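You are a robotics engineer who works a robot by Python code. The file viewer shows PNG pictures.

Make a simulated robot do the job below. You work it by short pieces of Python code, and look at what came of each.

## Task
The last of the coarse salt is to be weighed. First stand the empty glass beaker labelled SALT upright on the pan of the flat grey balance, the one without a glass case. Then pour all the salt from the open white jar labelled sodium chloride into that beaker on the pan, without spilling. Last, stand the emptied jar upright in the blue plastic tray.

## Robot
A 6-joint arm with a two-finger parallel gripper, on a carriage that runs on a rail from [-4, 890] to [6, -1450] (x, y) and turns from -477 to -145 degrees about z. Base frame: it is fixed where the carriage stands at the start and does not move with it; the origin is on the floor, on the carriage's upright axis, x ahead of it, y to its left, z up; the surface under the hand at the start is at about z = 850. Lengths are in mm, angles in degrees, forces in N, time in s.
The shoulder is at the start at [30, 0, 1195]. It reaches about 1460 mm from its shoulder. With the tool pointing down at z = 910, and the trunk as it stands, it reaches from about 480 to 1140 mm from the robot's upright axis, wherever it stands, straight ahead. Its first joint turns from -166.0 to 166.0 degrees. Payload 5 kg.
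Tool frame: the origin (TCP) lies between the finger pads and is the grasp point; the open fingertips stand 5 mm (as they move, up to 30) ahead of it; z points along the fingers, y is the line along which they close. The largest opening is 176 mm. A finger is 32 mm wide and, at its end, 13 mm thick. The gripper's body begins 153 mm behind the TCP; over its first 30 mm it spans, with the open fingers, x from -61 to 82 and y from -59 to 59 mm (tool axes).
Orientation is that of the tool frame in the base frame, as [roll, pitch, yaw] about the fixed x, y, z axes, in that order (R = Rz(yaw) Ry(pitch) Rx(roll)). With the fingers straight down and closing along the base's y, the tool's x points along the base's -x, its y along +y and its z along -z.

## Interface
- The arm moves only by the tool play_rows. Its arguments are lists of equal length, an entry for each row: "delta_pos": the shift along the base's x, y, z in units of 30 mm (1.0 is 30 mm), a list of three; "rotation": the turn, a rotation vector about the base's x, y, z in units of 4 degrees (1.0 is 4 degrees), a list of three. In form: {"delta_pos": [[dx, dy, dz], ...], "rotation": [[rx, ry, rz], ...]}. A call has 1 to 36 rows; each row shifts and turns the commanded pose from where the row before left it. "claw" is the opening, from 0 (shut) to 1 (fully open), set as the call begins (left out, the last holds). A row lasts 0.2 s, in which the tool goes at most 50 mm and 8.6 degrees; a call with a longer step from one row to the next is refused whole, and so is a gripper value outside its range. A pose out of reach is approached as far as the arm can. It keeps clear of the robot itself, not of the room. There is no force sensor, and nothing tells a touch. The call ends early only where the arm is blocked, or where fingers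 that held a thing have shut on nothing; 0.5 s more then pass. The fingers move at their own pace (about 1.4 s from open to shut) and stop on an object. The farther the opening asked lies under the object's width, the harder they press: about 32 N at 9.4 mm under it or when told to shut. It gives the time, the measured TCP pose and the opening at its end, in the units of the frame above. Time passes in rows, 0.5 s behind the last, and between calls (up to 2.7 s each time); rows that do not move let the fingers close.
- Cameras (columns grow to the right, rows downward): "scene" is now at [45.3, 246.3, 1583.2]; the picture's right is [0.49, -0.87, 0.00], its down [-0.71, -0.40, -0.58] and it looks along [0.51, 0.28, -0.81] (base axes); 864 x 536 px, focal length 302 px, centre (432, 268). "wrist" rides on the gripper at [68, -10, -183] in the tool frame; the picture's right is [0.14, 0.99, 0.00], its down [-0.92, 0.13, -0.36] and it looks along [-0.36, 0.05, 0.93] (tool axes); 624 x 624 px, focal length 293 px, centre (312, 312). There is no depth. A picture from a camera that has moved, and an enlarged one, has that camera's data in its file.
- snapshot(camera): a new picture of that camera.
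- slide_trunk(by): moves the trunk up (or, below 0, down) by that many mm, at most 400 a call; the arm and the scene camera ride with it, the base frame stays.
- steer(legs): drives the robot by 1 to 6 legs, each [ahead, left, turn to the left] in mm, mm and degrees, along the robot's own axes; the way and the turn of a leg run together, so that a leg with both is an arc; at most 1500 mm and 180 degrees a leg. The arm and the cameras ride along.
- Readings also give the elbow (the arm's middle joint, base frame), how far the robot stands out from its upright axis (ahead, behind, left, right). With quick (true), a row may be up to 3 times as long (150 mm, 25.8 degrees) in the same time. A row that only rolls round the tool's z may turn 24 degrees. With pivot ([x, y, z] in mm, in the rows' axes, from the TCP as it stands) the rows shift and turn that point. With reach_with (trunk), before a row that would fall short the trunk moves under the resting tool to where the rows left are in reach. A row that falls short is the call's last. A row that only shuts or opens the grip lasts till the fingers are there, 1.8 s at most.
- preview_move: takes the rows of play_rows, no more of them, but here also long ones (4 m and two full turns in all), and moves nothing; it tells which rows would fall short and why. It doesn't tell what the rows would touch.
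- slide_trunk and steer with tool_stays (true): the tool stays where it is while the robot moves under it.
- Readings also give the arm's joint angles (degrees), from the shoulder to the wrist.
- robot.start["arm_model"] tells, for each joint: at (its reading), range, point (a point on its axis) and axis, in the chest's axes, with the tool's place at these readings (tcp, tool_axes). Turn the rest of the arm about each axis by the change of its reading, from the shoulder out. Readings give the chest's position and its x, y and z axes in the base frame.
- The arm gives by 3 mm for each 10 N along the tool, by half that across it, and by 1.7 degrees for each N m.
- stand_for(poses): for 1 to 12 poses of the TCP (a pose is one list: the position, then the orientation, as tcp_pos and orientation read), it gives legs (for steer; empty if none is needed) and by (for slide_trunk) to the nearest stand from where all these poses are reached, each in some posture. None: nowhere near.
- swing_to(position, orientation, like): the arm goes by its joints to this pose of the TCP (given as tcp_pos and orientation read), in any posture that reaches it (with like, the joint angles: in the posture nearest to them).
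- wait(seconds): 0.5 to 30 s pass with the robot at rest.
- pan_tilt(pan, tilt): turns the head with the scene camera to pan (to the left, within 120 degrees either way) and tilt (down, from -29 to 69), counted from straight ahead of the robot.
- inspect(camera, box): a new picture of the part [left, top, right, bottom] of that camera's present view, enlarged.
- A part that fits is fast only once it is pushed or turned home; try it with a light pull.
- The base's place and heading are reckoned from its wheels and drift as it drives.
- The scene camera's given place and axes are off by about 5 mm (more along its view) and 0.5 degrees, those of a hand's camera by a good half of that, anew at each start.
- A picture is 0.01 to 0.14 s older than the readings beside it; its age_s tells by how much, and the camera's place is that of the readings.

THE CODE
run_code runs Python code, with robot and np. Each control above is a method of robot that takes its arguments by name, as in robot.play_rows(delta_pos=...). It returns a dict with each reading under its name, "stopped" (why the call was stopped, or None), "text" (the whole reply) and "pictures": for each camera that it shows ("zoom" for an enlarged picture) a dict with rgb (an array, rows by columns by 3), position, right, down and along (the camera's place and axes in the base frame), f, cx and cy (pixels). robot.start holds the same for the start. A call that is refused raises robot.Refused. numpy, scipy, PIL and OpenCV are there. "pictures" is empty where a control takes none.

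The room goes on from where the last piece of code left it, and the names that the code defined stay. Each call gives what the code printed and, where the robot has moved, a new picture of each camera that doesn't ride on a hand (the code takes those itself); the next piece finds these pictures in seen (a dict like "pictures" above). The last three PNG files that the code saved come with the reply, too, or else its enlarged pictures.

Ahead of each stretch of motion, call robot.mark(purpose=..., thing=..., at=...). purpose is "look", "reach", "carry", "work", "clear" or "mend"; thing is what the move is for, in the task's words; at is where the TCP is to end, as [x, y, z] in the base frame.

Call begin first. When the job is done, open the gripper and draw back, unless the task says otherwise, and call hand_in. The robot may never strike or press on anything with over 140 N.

Request:
begin()

```text
The code runs in /workdir/runs/start0.
time_s: 0.0
tcp_pos: [742.5, 143.1, 1290.3]
orientation: [180.0, -0.1, -180.0]
width: 176.1
joint angles: [-11.4, 21.7, 0.0, 93.3, 0.0, 65.0, 11.4]
elbow: [305.7, 53.3, 1781.0]
trunk travel left (down, up): [-162.0, 188.0]
robot x, y, heading: [-1.5, -4.5, 0.1]
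stands out: [804.0, 247.0, 1121.0, 1680.0]
chest position: [-0.5, 0.0, 1194.9]
chest axes: [[1.0, 0.0, 0.0], [0.0, 1.0, 0.0], [0.0, 0.0, 1.0]]
head pan, tilt: [29.1, 54.5]
at 0 s; pictures: scene
```

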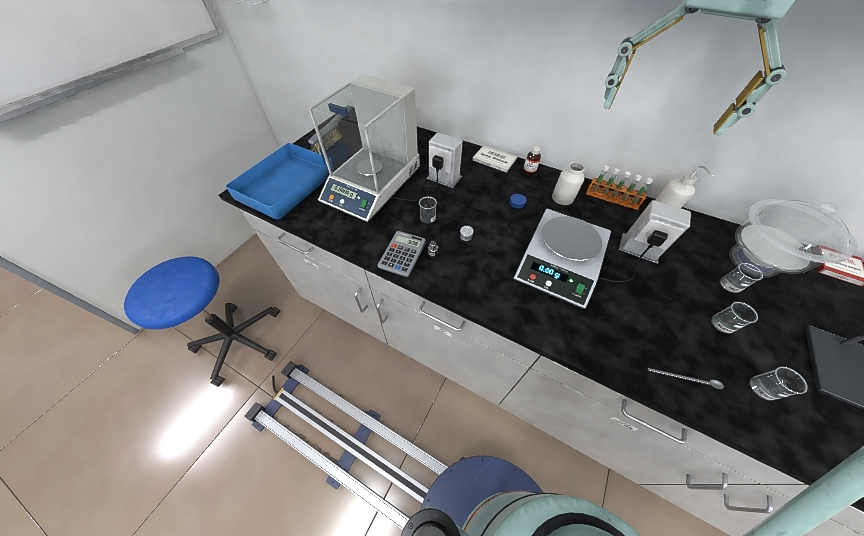

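```python
import json
from PIL import Image
print({k:v for k,v in robot.start.items() if k not in ('pictures',)})
p=robot.start['pictures']
for k,v in p.items(): print(k,{a:b for a,b in v.items() if a!='rgb'})
def save(r,name,cam=None):
    ps=r['pictures'] if 'pictures' in r else r
    k=cam or list(ps.keys())[0]
    Image.fromarray(np.asarray(ps[k]['rgb']).astype('uint8')).save(name); return ps[k]
z1=save(robot.inspect(camera='scene',box=[680,230,840,420]),'z1.png')
z2=save(robot.inspect(camera='scene',box=[490,130,670,320]),'z2.png')
z3=save(robot.inspect(camera='scene',box=[370,170,500,280]),'z3.png')
print({a:b for a,b in z1.items() if a!='rgb'}, z1['rgb'].shape)
```

```text
{'stopped': None, 'text': 'time_s: 0.0\ntcp_pos: [742.5, 143.1, 1290.3]\norientation: [180.0, -0.1, -180.0]\nwidth: 176.1\njoint angles: [-11.4, 21.7, 0.0, 93.3, 0.0, 65.0, 11.4]\nelbow: [305.7, 53.3, 1781.0]\ntrunk travel left (down, up): [-162.0, 188.0]\nrobot x, y, heading: [-1.5, -4.5, 0.1]\nstands out: [804.0, 247.0, 1121.0, 1680.0]\nchest position: [-0.5, 0.0, 1194.9]\nchest axes: [[1.0, 0.0, 0.0], [0.0, 1.0, 0.0], [0.0, 0.0, 1.0]]\nhead pan, tilt: [29.1, 54.5]', 'time_s': 0.0, 'tcp_pos': [742.5, 143.1, 1290.3], 'orientation': [180.0, -0.1, -180.0], 'width': 176.1, 'joint angles': [-11.4, 21.7, 0.0, 93.3, 0.0, 65.0, 11.4], 'elbow': [305.7, 53.3, 1781.0], 'trunk travel left (down, up)': [-162.0, 188.0], 'robot x, y, heading': [-1.5, -4.5, 0.1], 'stands out': [804.0, 247.0, 1121.0, 1680.0], 'chest position': [-0.5, 0.0, 1194.9], 'chest axes': [[1.0, 0.0, 0.0], [0.0, 1.0, 0.0], [0.0, 0.0, 1.0]], 'head pan, tilt': [29.1, 54.5], 'arm_model': {'at': [-11.39, 21.66, 0.0, 93.29, 0.0, 65.05, 11.39], 'range': [[-164.0, 164.0], [-84.0, 118.0], [0.0, 0.0], [2.0, 147.0], [-164.0, 164.0], [-115.0, 115.0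], [-172.0, 172.0]], 'point': [[30.0, 0.0, -178.0], [30.0, 0.0, 0.0], [100.5, 14.2, 181.1], [306.1, 55.6, 587.1], [458.5, 86.3, 564.4], [742.8, 143.6, 429.4], [742.8, 143.6, 359.4]], 'axis': [[0.0, 0.0, -1.0], [-0.1975, 0.9803, 0.0], [0.0, 0.0, 0.0], [-0.1975, 0.9803, 0.0], [0.8888, 0.1791, -0.422], [-0.1976, 0.9803, 0.0], [-0.0001, 0.0, -1.0]], 'slides': [False, False, False, False, False, False, False], 'tcp': [742.8, 143.6, 96.4], 'tool_axes': [[-1.0, 0.0, 0.0001], [0.0, 1.0, 0.0], [-0.0001, 0.0, -1.0]]}}
scene {'position': array([  45.3,  246.3, 1583.2]), 'right': array([ 0.4865, -0.8737,  0.    ]), 'down': array([-0.7109, -0.3958, -0.5813]), 'along': array([ 0.5079,  0.2828, -0.8137]), 'f': 301.6, 'cx': 432.0, 'cy': 268.0, 'age_s': 0.021}
wrist {'position': array([ 673.6,  134.5, 1473.6]), 'right': array([-0.1379,  0.9904, -0.0014]), 'down': array([0.9231, 0.1291, 0.3624]), 'along': array([ 0.3591,  0.0487, -0.932 ]), 'f': 292.8, 'cx': 312.0, 'cy': 312.0, 'age_s': 0.027}
{'position': array([  45.3,  246.3, 1583.2]), 'right': array([ 0.4865, -0.8737,  0.    ]), 'down': array([-0.7109, -0.3958, -0.5813]), 'along': array([ 0.5079,  0.2828, -0.8137]), 'f': 851.0, 'cx': -354.7, 'cy': 107.2, 'age_s': 0.021} (536, 864, 3)
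at 0 s; pictures: z1.png, z2.png, z3.png
```

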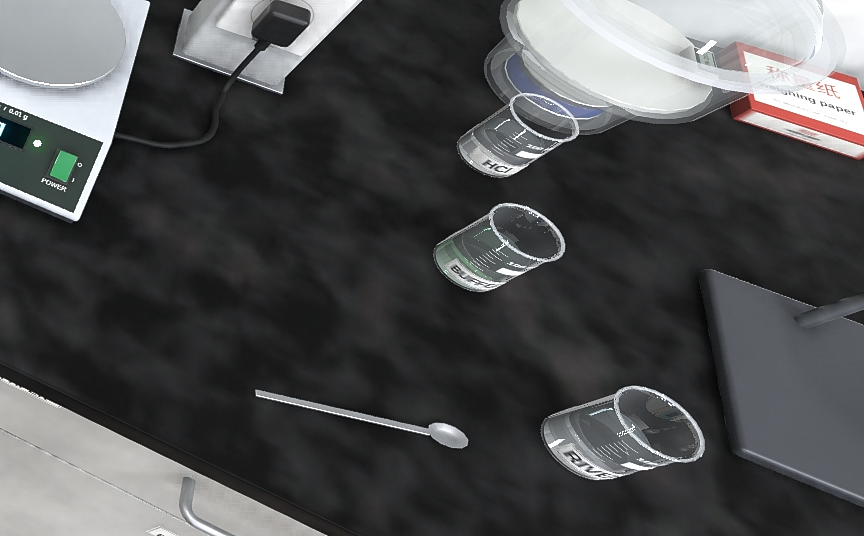

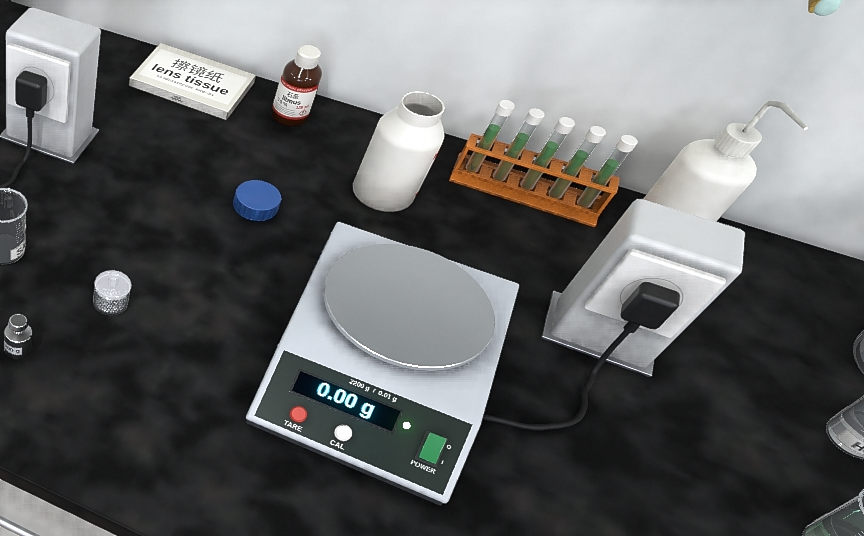

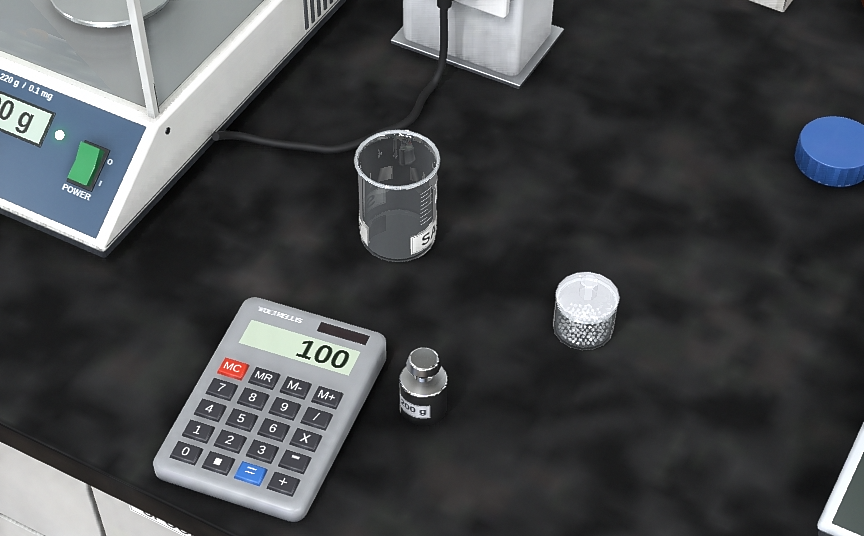

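```python
zb=save(robot.inspect(camera='scene',box=[398,185,458,235]),'z1.png')
zj=save(robot.inspect(camera='scene',box=[530,150,610,215]),'z2.png')
w0=save(robot.snapshot(camera='wrist'),'z3.png')
for z in (zb,zj,w0): print({a:b for a,b in z.items() if a!='rgb'}, z['rgb'].shape)
```

```text
{'position': array([  45.3,  246.3, 1583.2]), 'right': array([ 0.4865, -0.8737,  0.    ]), 'down': array([-0.7109, -0.3958, -0.5813]), 'along': array([ 0.5079,  0.2828, -0.8137]), 'f': 3233.7, 'cx': 474.9, 'cy': 889.8, 'age_s': 0.021} (536, 864, 3)
{'position': array([  45.3,  246.3, 1583.2]), 'right': array([ 0.4865, -0.8737,  0.    ]), 'down': array([-0.7109, -0.3958, -0.5813]), 'along': array([ 0.5079,  0.2828, -0.8137]), 'f': 2487.4, 'cx': -706.0, 'cy': 973.0, 'age_s': 0.021} (536, 864, 3)
{'position': array([ 673.6,  134.5, 1473.6]), 'right': array([-0.1379,  0.9904, -0.0014]), 'down': array([0.9231, 0.1291, 0.3624]), 'along': array([ 0.3591,  0.0487, -0.932 ]), 'f': 292.8, 'cx': 312.0, 'cy': 312.0, 'age_s': 0.027} (624, 624, 3)
at 0 s; pictures: z1.png, z2.png, z3.png
```

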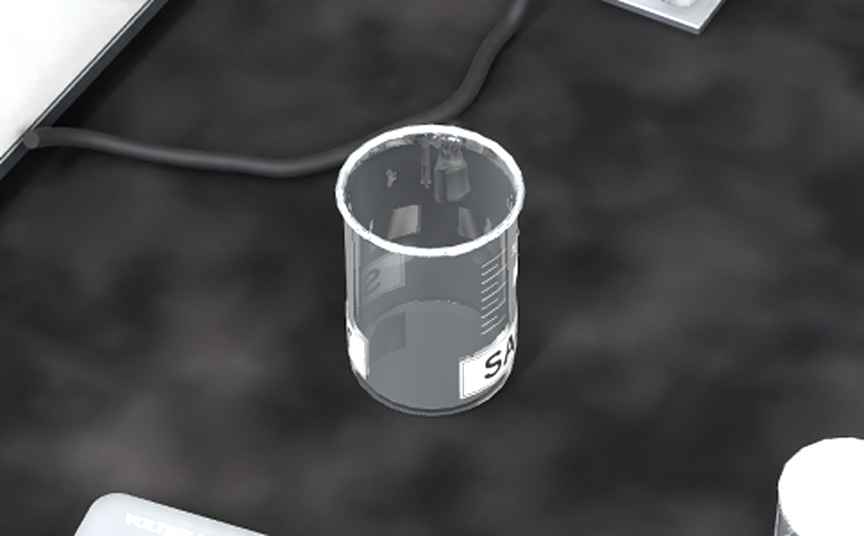

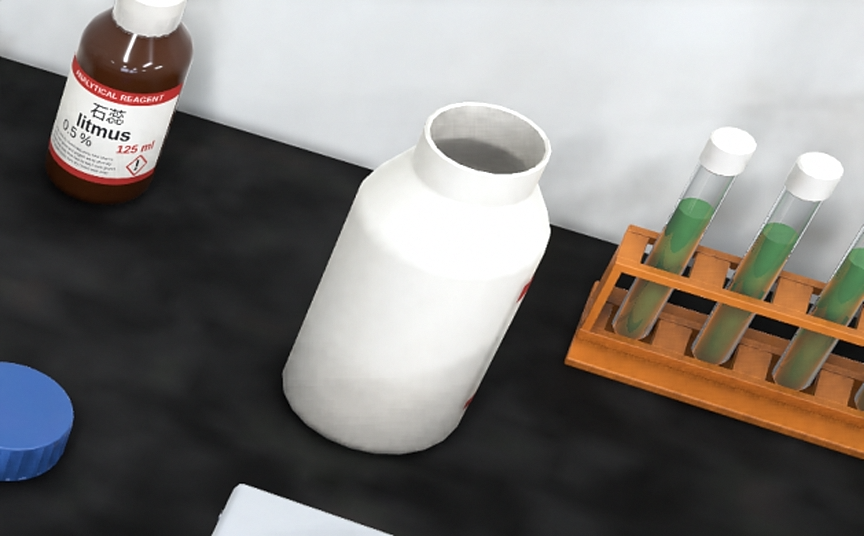

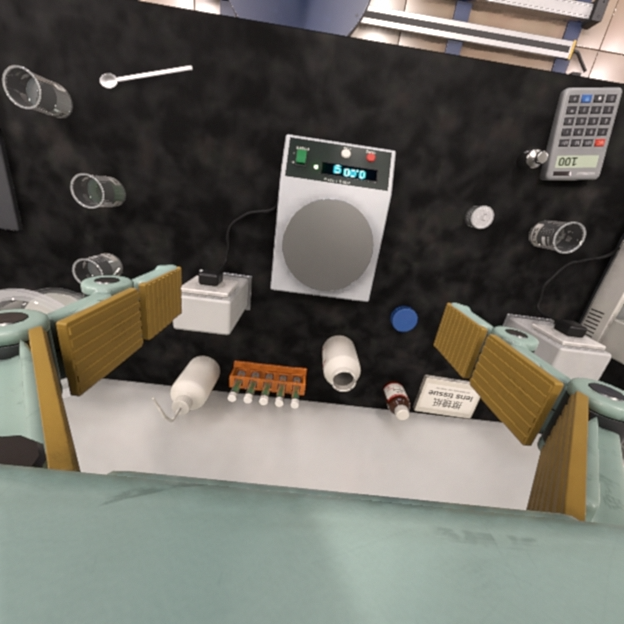

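```python
wb=save(robot.inspect(camera='wrist',box=[505,185,609,289]),'z1.png')
wj=save(robot.inspect(camera='wrist',box=[290,310,394,414]),'z2.png')
wp=save(robot.inspect(camera='wrist',box=[240,125,425,310]),'z3.png')
for z in (wb,wj,wp): print({a:b for a,b in z.items() if a!='rgb'}, z['rgb'].shape)
```

```text
{'position': array([ 673.6,  134.5, 1473.6]), 'right': array([-0.1379,  0.9904, -0.0014]), 'down': array([0.9231, 0.1291, 0.3624]), 'along': array([ 0.3591,  0.0487, -0.932 ]), 'f': 1757.1, 'cx': -1158.0, 'cy': 762.0, 'age_s': 0.027} (624, 624, 3)
{'position': array([ 673.6,  134.5, 1473.6]), 'right': array([-0.1379,  0.9904, -0.0014]), 'down': array([0.9231, 0.1291, 0.3624]), 'along': array([ 0.3591,  0.0487, -0.932 ]), 'f': 1757.1, 'cx': 132.0, 'cy': 12.0, 'age_s': 0.027} (624, 624, 3)
{'position': array([ 673.6,  134.5, 1473.6]), 'right': array([-0.1379,  0.9904, -0.0014]), 'down': array([0.9231, 0.1291, 0.3624]), 'along': array([ 0.3591,  0.0487, -0.932 ]), 'f': 987.7, 'cx': 242.9, 'cy': 630.7, 'age_s': 0.027} (624, 624, 3)
at 0 s; pictures: z1.png, z2.png, z3.png
```

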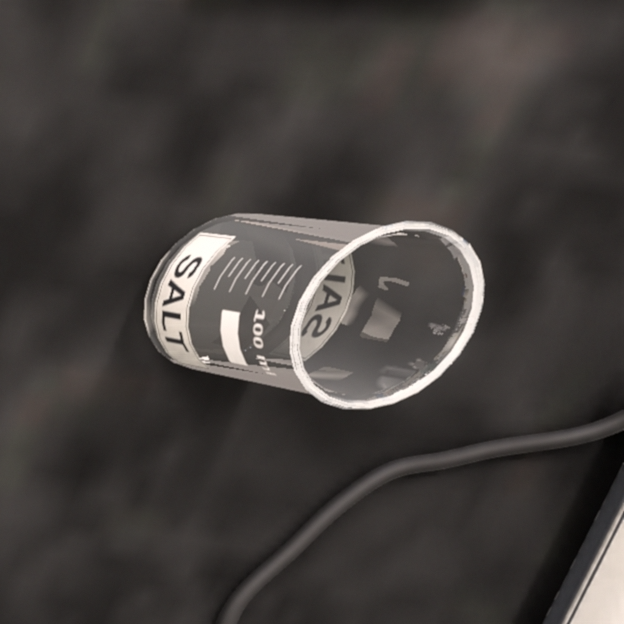

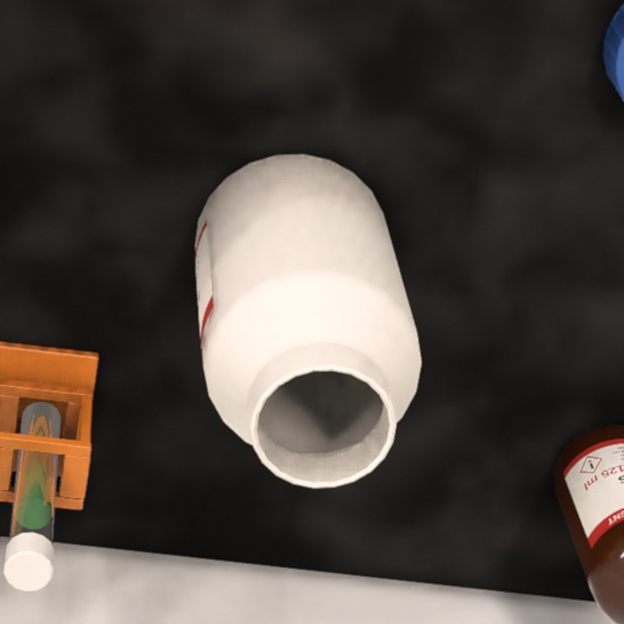

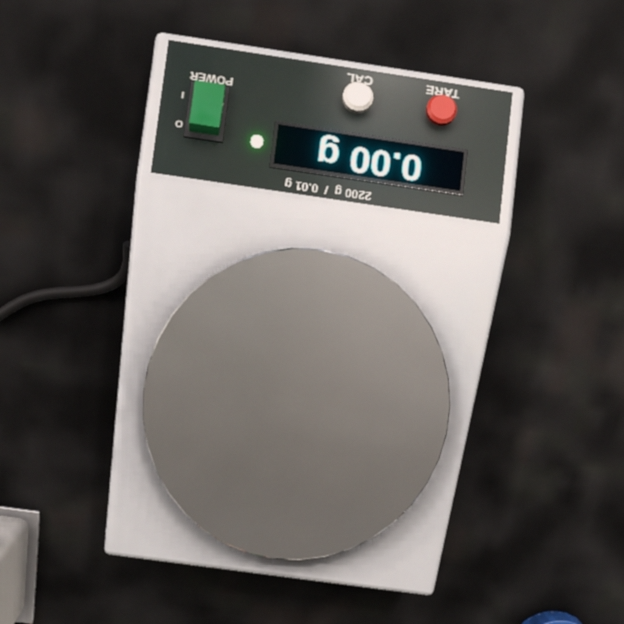

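```python
from scipy.spatial.transform import Rotation as Rot
from scipy.optimize import least_squares
import cv2
def ray(p,u,v):
    d=np.array(p['along'])+np.array(p['right'])*(u-p['cx'])/p['f']+np.array(p['down'])*(v-p['cy'])/p['f']
    return np.array(p['position'],float), d/np.linalg.norm(d)
def onz(p,u,v,z):
    o,d=ray(p,u,v); return o+d*(z-o[2])/d[2]
def proj(p,X):
    X=np.atleast_2d(X)-p['position']; z=X@p['along']
    return np.stack([p['cx']+p['f']*(X@p['right'])/z,p['cy']+p['f']*(X@p['down'])/z],1)
def tri(*obs):
    A=np.zeros((3,3));b=np.zeros(3);rs=[]
    for p,u,v in obs:
        o,d=ray(p,u,v);M=np.eye(3)-np.outer(d,d);A+=M;b+=M@o;rs.append((o,M))
    X=np.linalg.solve(A,b)
    return X.round(1),[round(float(np.linalg.norm(M@(X-o))),1) for o,M in rs]
np.set_printoptions(precision=1,suppress=True)
print('beaker rim',tri((zb,430,190),(wb,387,315)))
print('jar mouth',tri((zj,487,140),(wj,324,427)))
print('pan',tri((z2,409,305),(wp,296,404)))
print('tare',tri((z2,298,412),(wp,441,109)))
print('cal',tri((z2,344,431),(wp,357,97)))
print('bal corners',tri((z2,338,223),(wp,434,594)),tri((z2,519,284),(wp,105,552)),tri((z2,247,418),(wp,524,88)),tri((z2,447,500),(wp,157,33)))
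print('beaker base',onz(zb,433,357,850))
S0=robot.start['pictures']['scene'];W0=w0
print('blue cap',tri((z2,258,195),(W0,405,320)))
print('spoon',tri((z1,256,393),(W0,192,68)))
print('tube',tri((zj,733,139),(wj,28,570)))
zp=save(robot.inspect(camera='scene',box=[505,200,625,312]),'z1.png')
zt=save(robot.inspect(camera='scene',box=[205,120,365,230]),'z2.png')
```

```text
beaker rim (array([675.3, 612.2, 921.4]), [0.2, 0.2])
jar mouth (array([1001.7,  243.3,  979. ]), [0.7, 0.7])
pan (array([749.7, 173.7, 920.7]), [0.2, 0.2])
tare (array([592.2, 229.3, 886.2]), [1.2, 1.2])
cal (array([592.7, 183.7, 886.1]), [0.6, 0.6])
bal corners (array([852.6, 274.8, 904.4]), [1.4, 1.4]) (array([854.2,  75.7, 904.7]), [0.3, 0.3]) (array([573.6, 272.8, 869.7]), [0.2, 0.2]) (array([575.7,  75. , 871.4]), [1.0, 1.0])
beaker base [677.2 613.3 850. ]
blue cap (array([897.9, 376.1, 865.9]), [0.0, 0.0])
spoon (array([ 494.7, -100.6,  849.8]), [0.0, 0.0])
tube (array([1096.8,  154.3,  950.1]), [0.1, 0.1])
at 0 s; pictures: z1.png, z2.png
```

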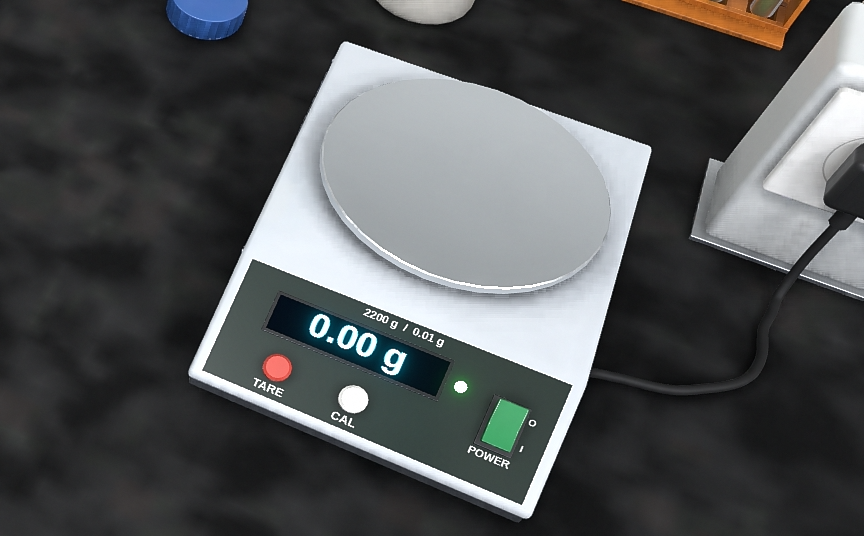

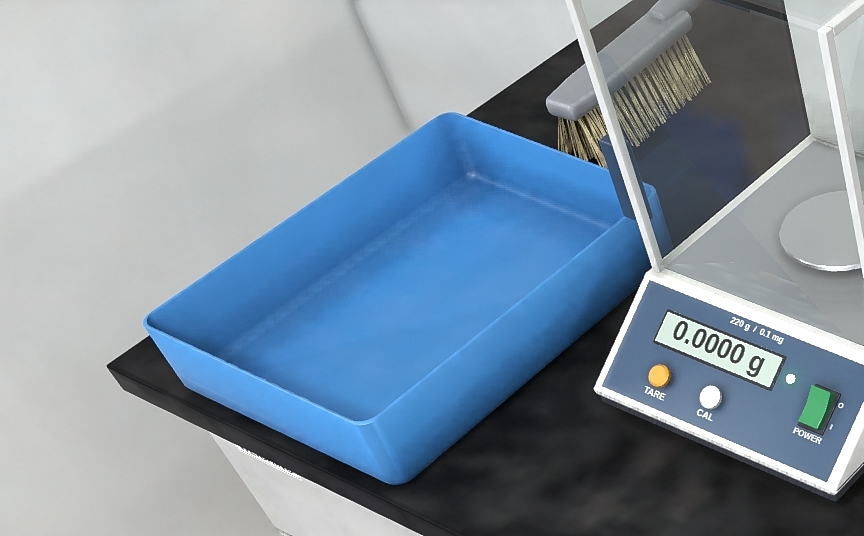

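```python
def circ(c,r,n=90):
    a=np.linspace(0,2*np.pi,n);return np.array(c)+r*np.stack([np.cos(a),np.sin(a),0*a],1)
def overlay(p,curves,name,col=(255,0,0)):
    im=np.ascontiguousarray(np.asarray(p['rgb']).astype('uint8')).copy()
    for c in curves:
        uv=proj(p,c); cv2.polylines(im,[(uv*16).astype(np.int32)],False,col,1,cv2.LINE_AA,4)
    if name: Image.fromarray(im).save(name)
    return im
def fitcirc(obs,x0,fixz=None):
    def res(x):
        z=x[2] if fixz is None else fixz
        return [np.linalg.norm(onz(p,u,v,z)[:2]-x[:2])-x[3] for p,pts in obs for u,v in pts]
    s=least_squares(res,x0);return s.x,np.abs(s.fun).max()
print('beaker rim outer',fitcirc([(zb,[(335,192),(525,190),(432,124),(428,256)]),(wb,[(485,285),(412,221),(290,345),(355,409)])],[675,612,921,27]))
print('jar mouth outer',fitcirc([(zj,[(424,130),(551,152),(475,102),(500,177)]),(wj,[(251,428),(396,425),(323,366),(320,488)])],[1001,243,979,22]))
print('pan',fitcirc([(zp,[(322,158),(410,78),(611,208),(505,288)]),(wp,[(143,405),(450,400),(300,248),(292,559)])],[750,174,921,90]))
J=np.array([1001.7,243.3]);B=np.array([675.3,612.2])
jc=[circ([*J,979],23),circ([*J,962],23),circ([*J,945],36),circ([*J,853],36)]
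a=overlay(zj,jc,None);b=overlay(wj,jc,None)
Image.fromarray(np.hstack([np.pad(a,((0,88),(0,0),(0,0))),b])).save('z1.png')
bc=[circ([*B,921.4],27.5),circ([*B,850],25)]
a=overlay(zb,bc,None);b=overlay(wb,bc,None)
Image.fromarray(np.hstack([np.pad(a,((0,88),(0,0),(0,0))),b])).save('z2.png')
for h in (900,910,920,930):
    print(h,[onz(zt,u,v,h) for u,v in [(143,322),(448,110),(367,427),(655,187)]])
print('tray bottom',[onz(zt,u,v,850) for u,v in [(186,388),(395,487),(472,176)]])
print('bench corner',onz(zt,107,366,850),onz(zt,455,536,850))
print('anal balance',onz(zt,595,395,860),onz(zt,838,498,855))
print('socket1 base',onz(z3,391,40,850),onz(z3,519,86,850),onz(z3,563,28,850))
print('socket2 base',onz(z2,543,337,850),onz(z2,651,375,850),onz(z2,553,291,850))
print('wall/bench edge',onz(z2,300,92,850),onz(z2,800,247,850),onz(wj,300,568,850))
print('weight',onz(z3,423,400,850),'weigh bottle',onz(z3,583,325,850),'litmus',onz(zj,100,170,850))
print('rack',onz(zj,567,362,850),onz(z2,593,224,850))
```

```text
beaker rim outer (array([675.8, 612.5, 921.4,  28.4]), np.float64(0.3378197383861732))
jar mouth outer (array([1002.4,  243.3,  978.7,   24. ]), np.float64(0.6988330368128572))
pan (array([754.2, 174.9, 920.7,  84.8]), np.float64(0.20305855590032706))
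900 [array([ 428.9, 1275.4,  900. ]), array([ 728.2, 1277.9,  900. ]), array([ 428.9, 1056. ,  900. ]), array([ 729.1, 1062.7,  900. ])]
910 [array([ 423.3, 1260.4,  910. ]), array([ 718.2, 1262.8,  910. ]), array([ 423.3, 1044.1,  910. ]), array([ 719.1, 1050.8,  910. ])]
920 [array([ 417.7, 1245.3,  920. ]), array([ 708.2, 1247.7,  920. ]), array([ 417.7, 1032.3,  920. ]), array([ 709.1, 1038.8,  920. ])]
930 [array([ 412.1, 1230.2,  930. ]), array([ 698.2, 1232.6,  930. ]), array([ 412.1, 1020.4,  930. ]), array([ 699.1, 1026.9,  930. ])]
tray bottom [array([ 422.2, 1261.9,  850. ]), array([ 423.4, 1053.3,  850. ]), array([ 716.8, 1265.8,  850. ])]
bench corner [ 410.2 1332.6  850. ] [409.7 983.8 850. ]
anal balance [555.  985.2 860. ] [560.4 775.7 855. ]
socket1 base [858.7 722.7 850. ] [858.6 611.1 850. ] [937.1 612.1 850. ]
socket2 base [849.9  24.4 850. ] [851.3 -85.7 850. ] [927.1  26.  850. ]
wall/bench edge [1149.3  399.9  850. ] [1146.2 -221.8  850. ] [1160.3  275.1  850. ]
weight [557.7 527.5 850. ] weigh bottle [664.7 465.7 850. ] litmus [1093.5  395.6  850. ]
rack [1063.3  173.   850. ] [1067.2    1.2  850. ]
at 0 s; pictures: z1.png, z2.png
```

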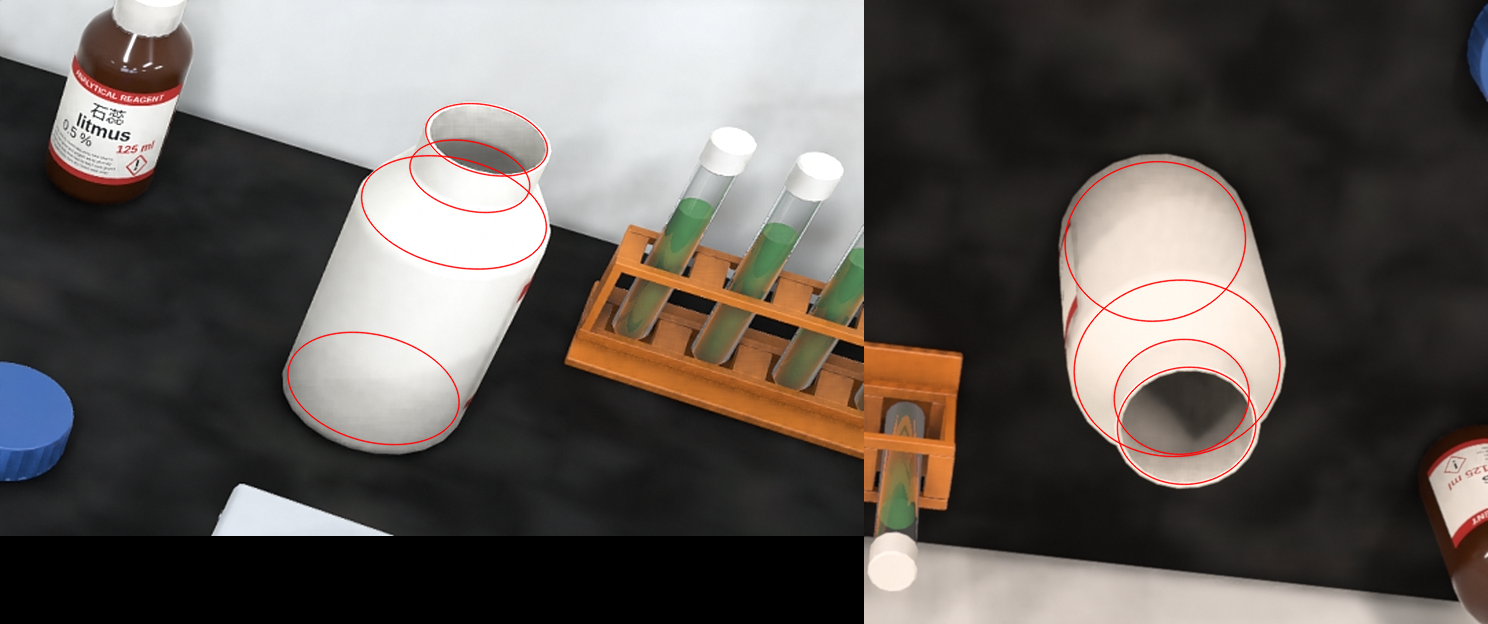

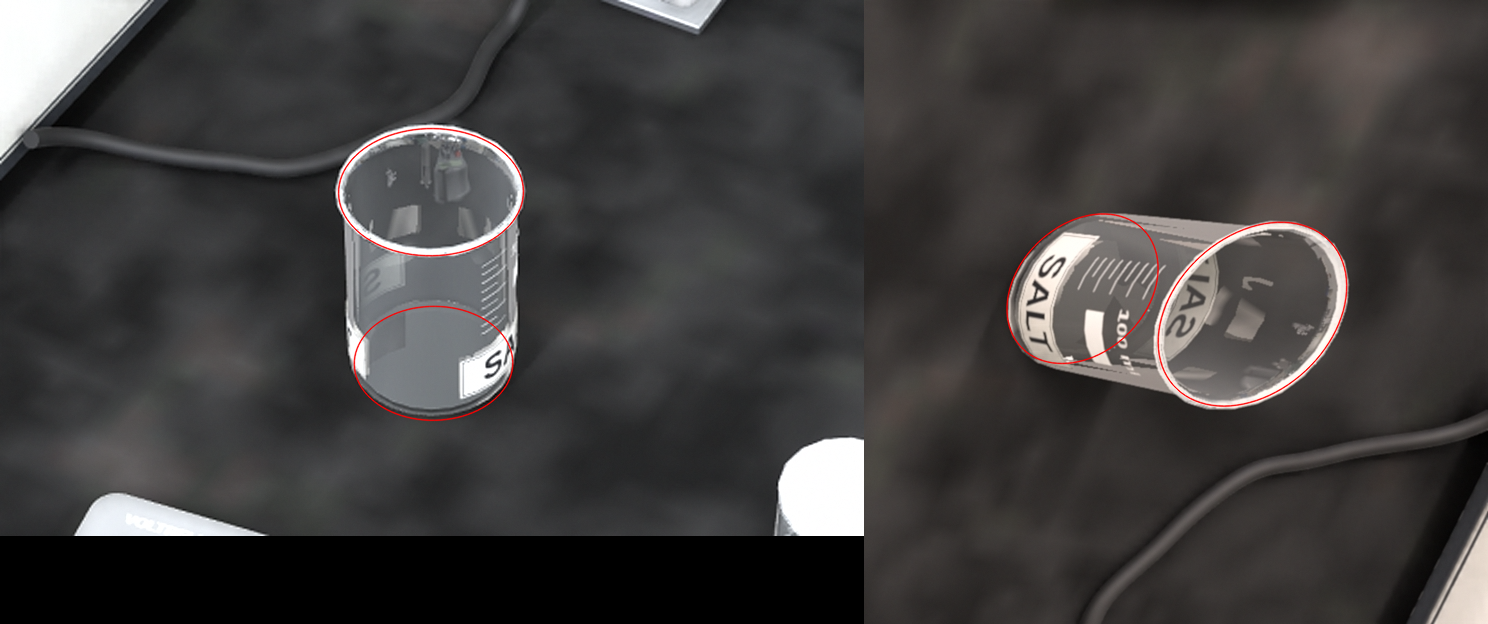

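```python
am=robot.start['arm_model']
IDX=[0,1,3,4,5,6]
Q0=np.array(am['at'])[IDX];PT=np.array(am['point'])[IDX];AX=np.array(am['axis'])[IDX];AX/=np.linalg.norm(AX,axis=1)[:,None]
RG=np.array(am['range'])[IDX]
T0=np.array(am['tcp']);R0=np.array(am['tool_axes']).T
def fk(q,chest=(-0.5,0,1194.9)):
    R=np.eye(3);t=np.array(chest,float);pts=[]
    for i in range(6):
        pts.append(R@PT[i]+t)
        Ri=Rot.from_rotvec(AX[i]*np.radians(q[i]-Q0[i])).as_matrix()
        t=t+R@(PT[i]-Ri@PT[i]);R=R@Ri
    return R@T0+t,R@R0,np.array(pts)
def ik(P,R,q0,chest=(-0.5,0,1194.9)):
    def res(q):
        p,r,_=fk(q,chest);return np.r_[p-P,300*Rot.from_matrix(r@R.T).as_rotvec()]
    s=least_squares(res,q0,method='lm');return s.x,np.linalg.norm(s.fun)
def toolR(psi,al,rho=0):
    p,a=np.radians([psi,al])
    z=np.array([np.cos(a)*np.cos(p),np.cos(a)*np.sin(p),-np.sin(a)]);x=np.array([np.sin(a)*np.cos(p),np.sin(a)*np.sin(p),np.cos(a)])
    return np.stack([x,np.cross(z,x),z],1)@Rot.from_euler('z',rho,degrees=True).as_matrix()
def segdist(a,b,c,d):
    s=np.linspace(0,1,80)[:,None];A=a+(b-a)*s;C=c+(d-c)*s
    return np.linalg.norm(A[:,None]-C[None],axis=2).min()
def track(keys,q,chest,n=8):
    out=[]
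    for k0,k1 in zip(keys[:-1],keys[1:]):
        for s in np.linspace(0,1,n+1)[1:]:
            k=np.array(k0)*(1-s)+np.array(k1)*s
            q,e=ik(k[:3],toolR(*k[3:]),q,chest)
        out.append(q)
    return out
ch=(-0.5,0,1194.9)
keys=[[742,143,1290,-180,90,0],[676,612,908,-138,90,0],[754,175,979,-110,90,0],[754,175,1060,-110,90,0],[900,345,965,-45,15,0],[1002,243,922,-45,15,0],[800,220,1060,-45,15,0]]
qs=track(keys,Q0,ch)
for k,q in zip(keys[1:],qs):print(k,q,fk(q,ch)[2][[2,4]].ravel())
for cy in (-300,0,300,600):
  for dz in (0,180):
    for psi in (-90,-70,-45,-20):
        c=(-0.5,cy,1194.9+dz)
        q,e=ik(np.array([780,200,1040]),toolR(psi,10,0),qs[-1],c)
        pts=fk(q,c)[2];cam=np.array([45,246+cy,1583+dz])
        print(cy,dz,psi,q,round(e),[round(min(segdist(cam,np.array(t),pts[1],pts[2]),segdist(cam,np.array(t),pts[2],pts[4]))) for t in ([754,175,993],[615,200,895])])
```

```text
[676, 612, 908, -138, 90, 0] [-43.4  52.1  85.6  -0.   42.3   1.4] [ 421.8  371.3 1558.5  676.   612.  1241. ]
[754, 175, 979, -110, 90, 0] [-13.6  38.7 106.7  -0.   34.6 -56.4] [ 458.4  103.6 1673.8  754.   175.  1312. ]
[754, 175, 1060, -110, 90, 0] [-13.6  33.5 104.3  -0.   42.1 -56.4] [ 414.7   93.  1711.6  754.   175.  1393. ]
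[900, 345, 965, -45, 15, 0] [-41.7  63.4  88.7 -85.7  75.2 -28.9] [ 478.3  399.5 1445.8  672.6  572.4 1051.2]
[1002, 243, 922, -45, 15, 0] [-32.3  67.6  84.  -93.9  70.8 -29.4] [ 551.9  329.8 1400.6  774.6  470.4 1008.2]
[800, 220, 1060, -45, 15, 0] [-39.5  49.5 113.5 -90.8  74.1 -17.6] [ 433.1  332.5 1582.9  572.6  447.4 1146.2]
-300 0 -90 [-47.8  88.   16.5 -62.1 131.5 -60.3] 0 [88, 6]
-300 0 -70 [-51.7  72.   56.  -61.5 107.5 -44.6] 0 [42, 21]
-300 0 -45 [-54.7  61.9  83.7 -76.4  87.1 -33.8] 0 [21, 27]
-300 0 -20 [ -54.2   55.3  105.7 -101.8   75.4  -18.9] 0 [9, 47]
-300 180 -90 [-48.3  99.7   9.4 -58.6 127.  -54.9] 21 [97, 4]
-300 180 -70 [-51.7  85.5  46.7 -60.4 105.5 -40.8] 0 [59, 12]
-300 180 -45 [-54.7  75.4  77.1 -76.8  85.5 -27.1] 0 [42, 14]
-300 180 -20 [ -54.2   70.2   99.4 -103.8   77.3  -10.2] 0 [21, 29]
0 0 -90 [-35.1  63.2  80.1 -55.3 101.5 -30. ] 0 [9, 52]
0 0 -70 [-38.5  57.7  96.8 -69.1  88.7 -24. ] 0 [10, 49]
0 0 -45 [-39.8  52.8 116.7 -93.3  79.2 -10.7] 0 [22, 57]
0 0 -20 [ -35.2   50.8  133.5 -125.3   82.5    3.6] 0 [50, 82]
0 180 -90 [-35.1  76.6  73.3 -54.4  97.7 -24.5] 0 [5, 48]
0 180 -70 [-38.5  72.   90.5 -69.4  85.9 -16.6] 0 [8, 41]
0 180 -45 [-39.8  68.8 110.2 -95.   79.9  -1. ] 0 [8, 41]
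0 180 -20 [ -35.2   69.2  126.2 -126.    89.    12.6] 0 [19, 63]
300 0 -90 [-16.9  56.4 101.5 -70.7  86.9 -21.1] 0 [19, 45]
300 0 -70 [-18.1  52.7 117.1 -90.1  79.8 -10.3] 0 [27, 50]
300 0 -45 [ -14.3   50.8  134.3 -121.4   82.6    4.4] 0 [49, 68]
300 0 -20 [  -1.6   51.9  145.3 -158.6   96.1    6.3] 0 [2, 25]
300 180 -90 [-16.9  71.   95.3 -71.3  84.2 -13.2] 0 [10, 42]
300 180 -70 [-18.1  68.8 110.6 -91.8  80.   -0.6] 0 [11, 42]
300 180 -45 [ -14.3   69.3  126.9 -122.1   88.5   13.9] 0 [26, 56]
300 180 -20 [  -1.6   72.2  136.9 -157.7  107.1   10.8] 0 [22, 26]
600 0 -90 [  5.5  55.2 105.9 -91.9  78.8 -19.2] 0 [19, 25]
600 0 -70 [   8.2   52.1  120.6 -116.8   76.6   -6.7] 0 [39, 41]
600 0 -45 [  18.    50.8  133.  -153.2   83.5    1.8] 0 [44, 76]
600 0 -20 [  33.1   50.8  135.2 -192.9   85.8   -1.4] 0 [94, 57]
600 180 -90 [  5.5  70.2  99.6 -93.6  79.2 -10.3] 0 [10, 24]
600 180 -70 [   8.2   68.6  114.  -118.6   81.2    2.3] 0 [25, 36]
600 180 -45 [  18.    69.2  125.8 -153.3   93.4    6.7] 0 [55, 70]
600 180 -20 [  33.1   69.5  127.8 -192.9   96.8   -3.9] 0 [90, 37]
at 0 s; pictures: none, as the robot has not moved
```

```python
robot.mark(purpose='look',thing='open white jar and flat grey balance',at=[742.5,143.1,1290.3])
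r=robot.pan_tilt(pan=-8,tilt=48)
print(r['text'])
S1=robot.snapshot(camera='scene')['pictures']['scene']
print({a:np.round(b,3).tolist() for a,b in S1.items() if a!='rgb'})
save(robot.inspect(camera='scene',box=[564,150,864,400]),'z1.png');
```

```text
time_s: 1.4
tcp_pos: [742.5, 143.1, 1290.3]
orientation: [180.0, -0.1, -180.0]
width: 176.1
joint angles: [-11.4, 21.7, 0.0, 93.3, 0.0, 65.0, 11.4]
elbow: [305.7, 53.3, 1781.0]
trunk travel left (down, up): [-162.0, 188.0]
robot x, y, heading: [-1.5, -4.5, 0.1]
stands out: [804.0, 247.0, 1121.0, 1680.0]
chest position: [-0.5, 0.0, 1194.9]
chest axes: [[1.0, 0.0, 0.0], [0.0, 1.0, 0.0], [0.0, 0.0, 1.0]]
head pan, tilt: [-7.9, 48.0]
{'position': [60.4, 198.9, 1592.0], 'right': [-0.137, -0.991, 0.0], 'down': [-0.736, 0.102, -0.669], 'along': [0.663, -0.092, -0.743], 'f': 301.6, 'cx': 432.0, 'cy': 268.0, 'age_s': 0.017}
at 1 s; pictures: scene, z1.png
```

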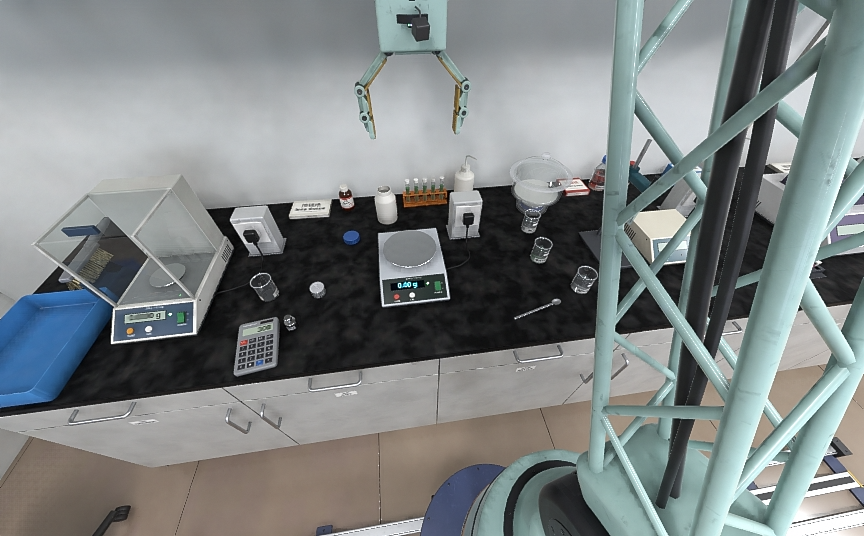

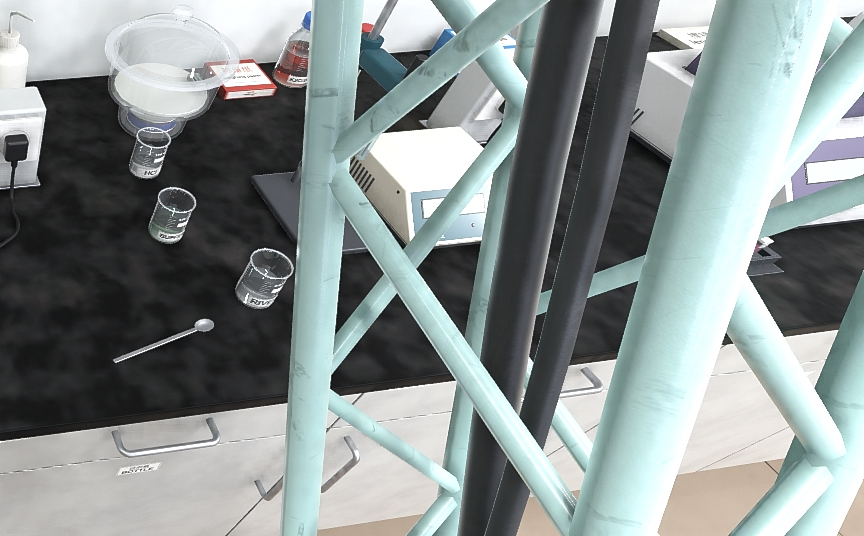

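```python
g1=save(robot.inspect(camera='scene',box=[320,0,500,150]),'z1.png')
g2=save(robot.inspect(camera='scene',box=[0,160,300,420]),'z2.png')
g3=save(robot.inspect(camera='scene',box=[355,175,420,235]),'z3.png')
print('jar',tri((S1,383,190),(wj,324,427)),'beaker',tri((S1,261,280),(wb,387,315)))
def heightat(p,u,v,x):
    o,d=ray(p,u,v);return o+d*(x-o[0])/d[0]
print('case top front',heightat(S1,34,244,630),heightat(S1,127,233,630),'socket',heightat(S1,230,221,868),heightat(S1,455,203,860))
```

```text
jar (array([1002.9,  244.8,  977.9]), [0.6, 0.6]) beaker (array([675.3, 608.7, 925.9]), [0.4, 0.4])
case top front [ 630.   961.7 1156.2] [ 630.   776.2 1164.4] socket [868.  715.7 998.3] [ 860.    12.6 1001.5]
at 1 s; pictures: z1.png, z2.png, z3.png
```

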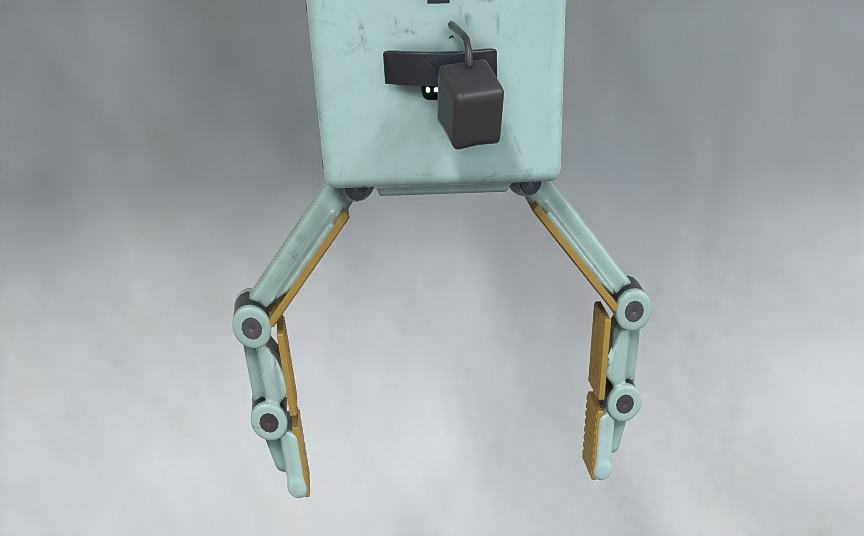

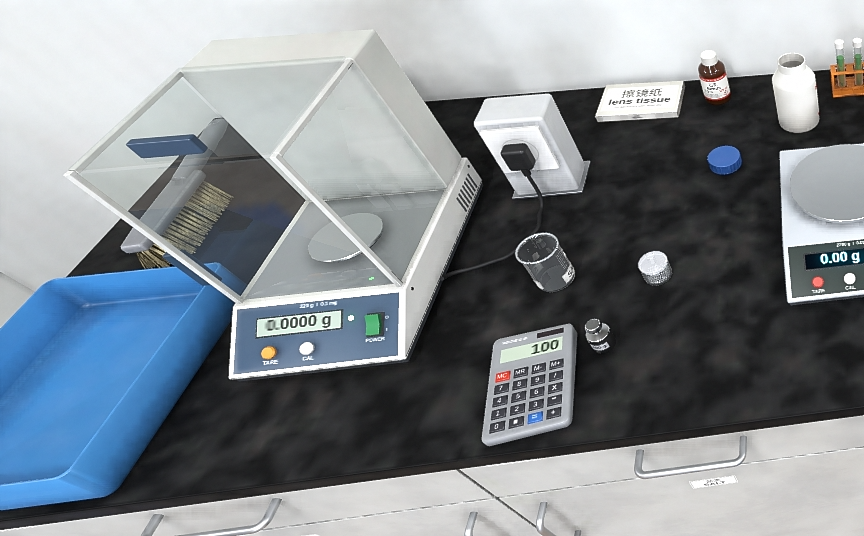

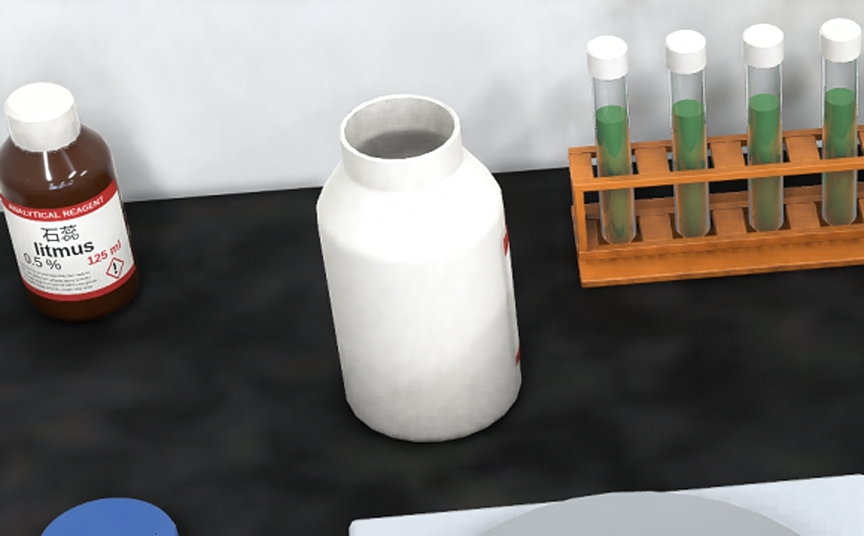

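```python
cmdP=np.array([742.3,143.4,1290.6]);cmdR=toolR(-180,90)
def rows(poses,P=None,R=None):
    P=cmdP if P is None else P;R=cmdR if R is None else R
    dp=[];dr=[]
    for p,r in poses:
        dp.append(((p-P)/30).tolist());dr.append((Rot.from_matrix(r@R.T).as_rotvec(degrees=True)/4).tolist());P,R=p,r
    return dp,dr
def measR(r): return Rot.from_euler('xyz',r['orientation'],degrees=True).as_matrix()
def play(poses,claw=None):
    global cmdP,cmdR,last
    dp,dr=rows(poses)
    kw={} if claw is None else {'claw':claw}
    r=robot.play_rows(delta_pos=dp,rotation=dr,**kw);last=r
    cmdP,cmdR=np.array(poses[-1][0]),poses[-1][1]
    print('t',r['time_s'],'stopped',r['stopped'],'tcp',r['tcp_pos'],'err',np.array(r['tcp_pos'])-cmdP,Rot.from_matrix(measR(r)@cmdR.T).as_rotvec(degrees=True),'w',r['width'],'q',r['joint angles'])
    return r
def prev(poses,pre=[]):
    dp,dr=rows(pre+poses);n=len(pre)
    print('rows',len(poses),'max step',round(30*np.linalg.norm(dp[n:],axis=1).max(),1),round(4*np.linalg.norm(dr[n:],axis=1).max(),1))
    print(robot.preview_move(delta_pos=dp,rotation=dr)['text'])
from math import comb
def ease(n):
    t=np.arange(1,n+1)/n;return 0.5-0.5*np.cos(np.pi*t)
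def bez(K,n):
    K=np.array(K,float);m=len(K)-1
    return [sum(comb(m,i)*s**i*(1-s)**(m-i)*K[i] for i in range(m+1)) for s in ease(n)]
def kp(ks): return [(np.array(k[:3],float),toolR(*k[3:])) for k in ks]
def hold(n): return [(cmdP.copy(),cmdR.copy())]*n
B=np.array([675.8,612.5])
kB1=[*B,985,-138,90,0]
path=kp(bez([[*cmdP,-180,90,0],[*B,1130,-138,90,0],kB1],24))
prev(path)
robot.mark(purpose='reach',thing='empty glass beaker labelled SALT',at=[*B,912])
r=play(path,claw=0.52)
WB1=save(robot.snapshot(camera='wrist'),'z1.png')
overlay(WB1,[circ([*B,921.4],28.4),circ([*B,850],25)],'z1.png');
```

```text
rows 24 max step 44.1 3.6
every row is in reach
t 6.7 stopped None tcp [676.0, 613.7, 985.5] err [0.2 1.2 0.5] [-0.1  0.1 -0. ] w 90.6 q [-43.5, 47.7, 0.0, 84.1, -0.1, 48.3, 1.4]
at 7 s; pictures: scene, z1.png
```

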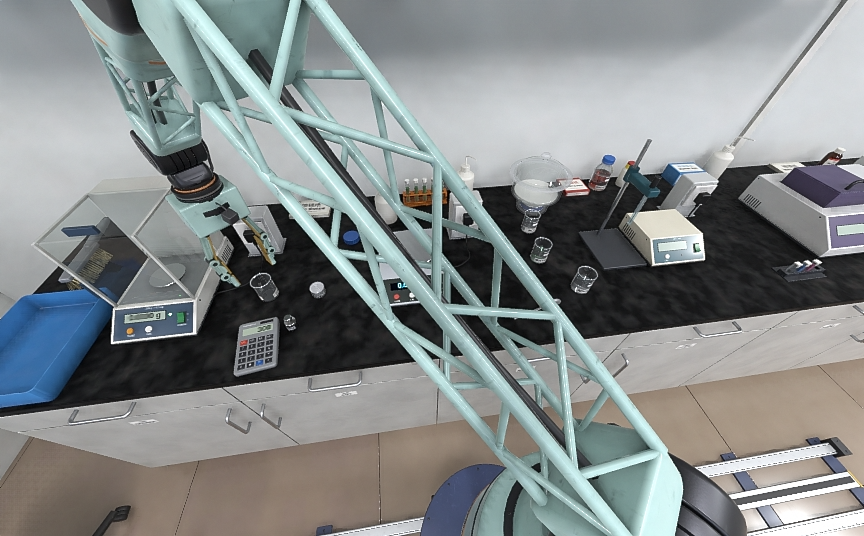

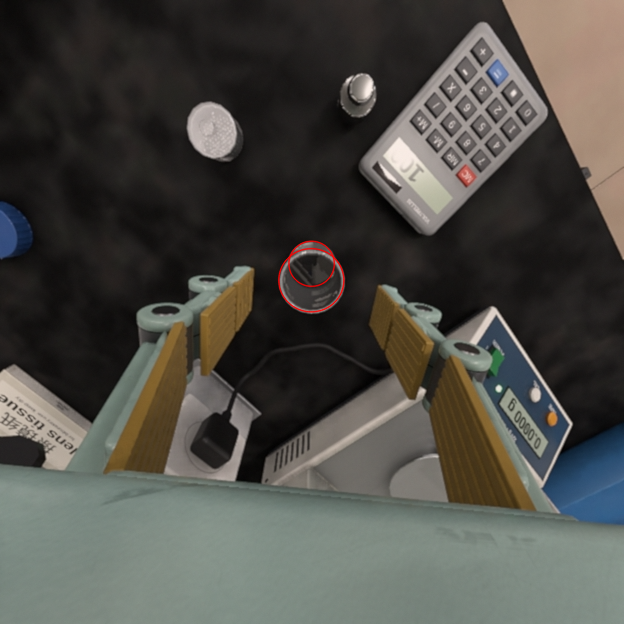

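```python
wb1=robot.inspect(camera='wrist',box=[260,225,364,329])['pictures']['zoom'];wb1['r']=last
overlay(wb1,[circ([*B,921.4],28.4),circ([*B,850],25)],'z1.png')
wf1=robot.inspect(camera='wrist',box=[180,190,450,460])['pictures']['zoom']
def tool2w(pts,r=None):
    r=r or last;return np.array(r['tcp_pos'])+np.array(pts,float)@measR(r).T
w=last['width']/2
overlay(wf1,[tool2w([[-16,s*w,-60],[-16,s*w,28],[16,s*w,28],[16,s*w,-60]]) for s in (1,-1)],'z2.png')
sb1=robot.inspect(camera='scene',box=[150,150,340,320])['pictures']['zoom']
overlay(sb1,[tool2w([[-16,s*w,-60],[-16,s*w,28],[16,s*w,28],[16,s*w,-60]]) for s in (1,-1)]+[circ([*B,921.4],28.4)],'z3.png');
```

```text
at 7 s; pictures: z1.png, z2.png, z3.png
```

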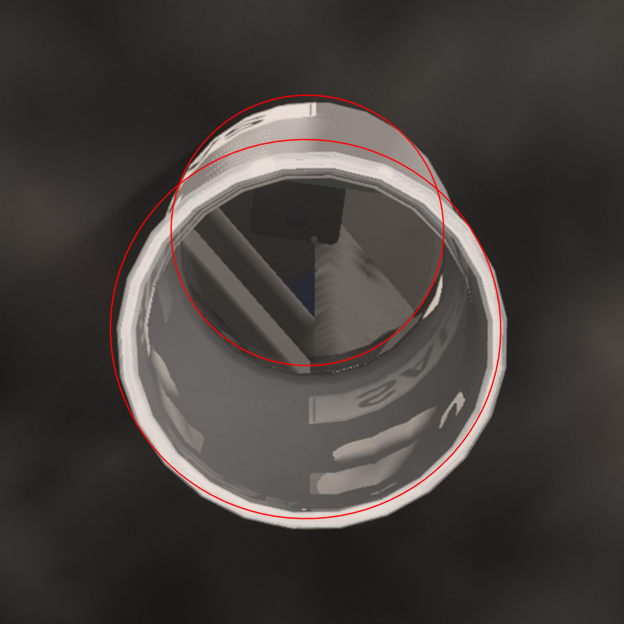

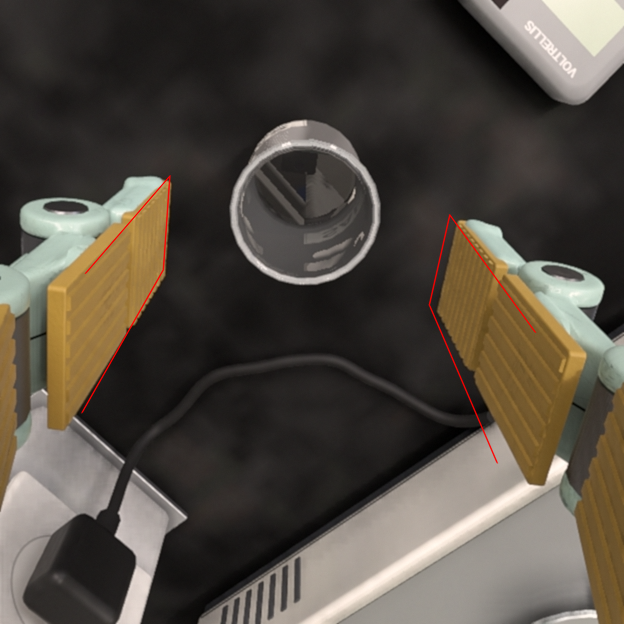

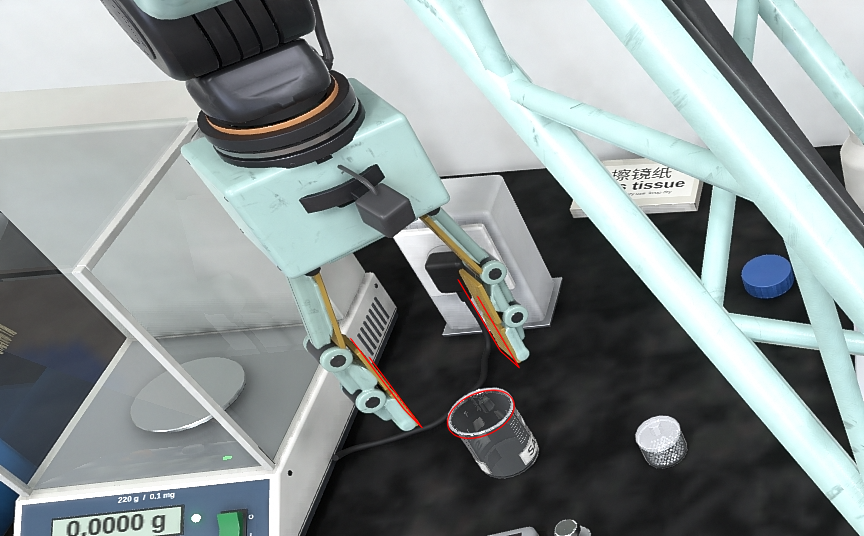

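```python
kB2=[676.0,612.0,916,-138,90,0]
r=play(kp(bez([kB1,kB2],7)))
r=play(hold(3),claw=48/176)
wb2=robot.inspect(camera='wrist',box=[222,225,402,405])['pictures']['zoom'];wb2['r']=last
overlay(wb2,[circ([*B,921.4],28.4),circ([*B,850],25)],'z1.png')
sb2=robot.inspect(camera='scene',box=[215,245,310,315])['pictures']['zoom']
overlay(sb2,[circ([*B,921.4],28.4),circ([*B,850],25)],'z2.png');
```

```text
t 8.5 stopped None tcp [676.2, 612.3, 918.3] err [0.2 0.3 2.3] [-0.1  0.1 -0. ] w 90.6 q [-43.5, 51.5, 0.0, 85.3, -0.1, 43.3, 1.4]
t 9.6 stopped None tcp [676.1, 612.4, 917.9] err [0.1 0.4 1.9] [-0.1  0.1 -0. ] w 53.6 q [-43.5, 51.5, 0.0, 85.4, -0.1, 43.3, 1.4]
at 10 s; pictures: scene, z1.png, z2.png
```

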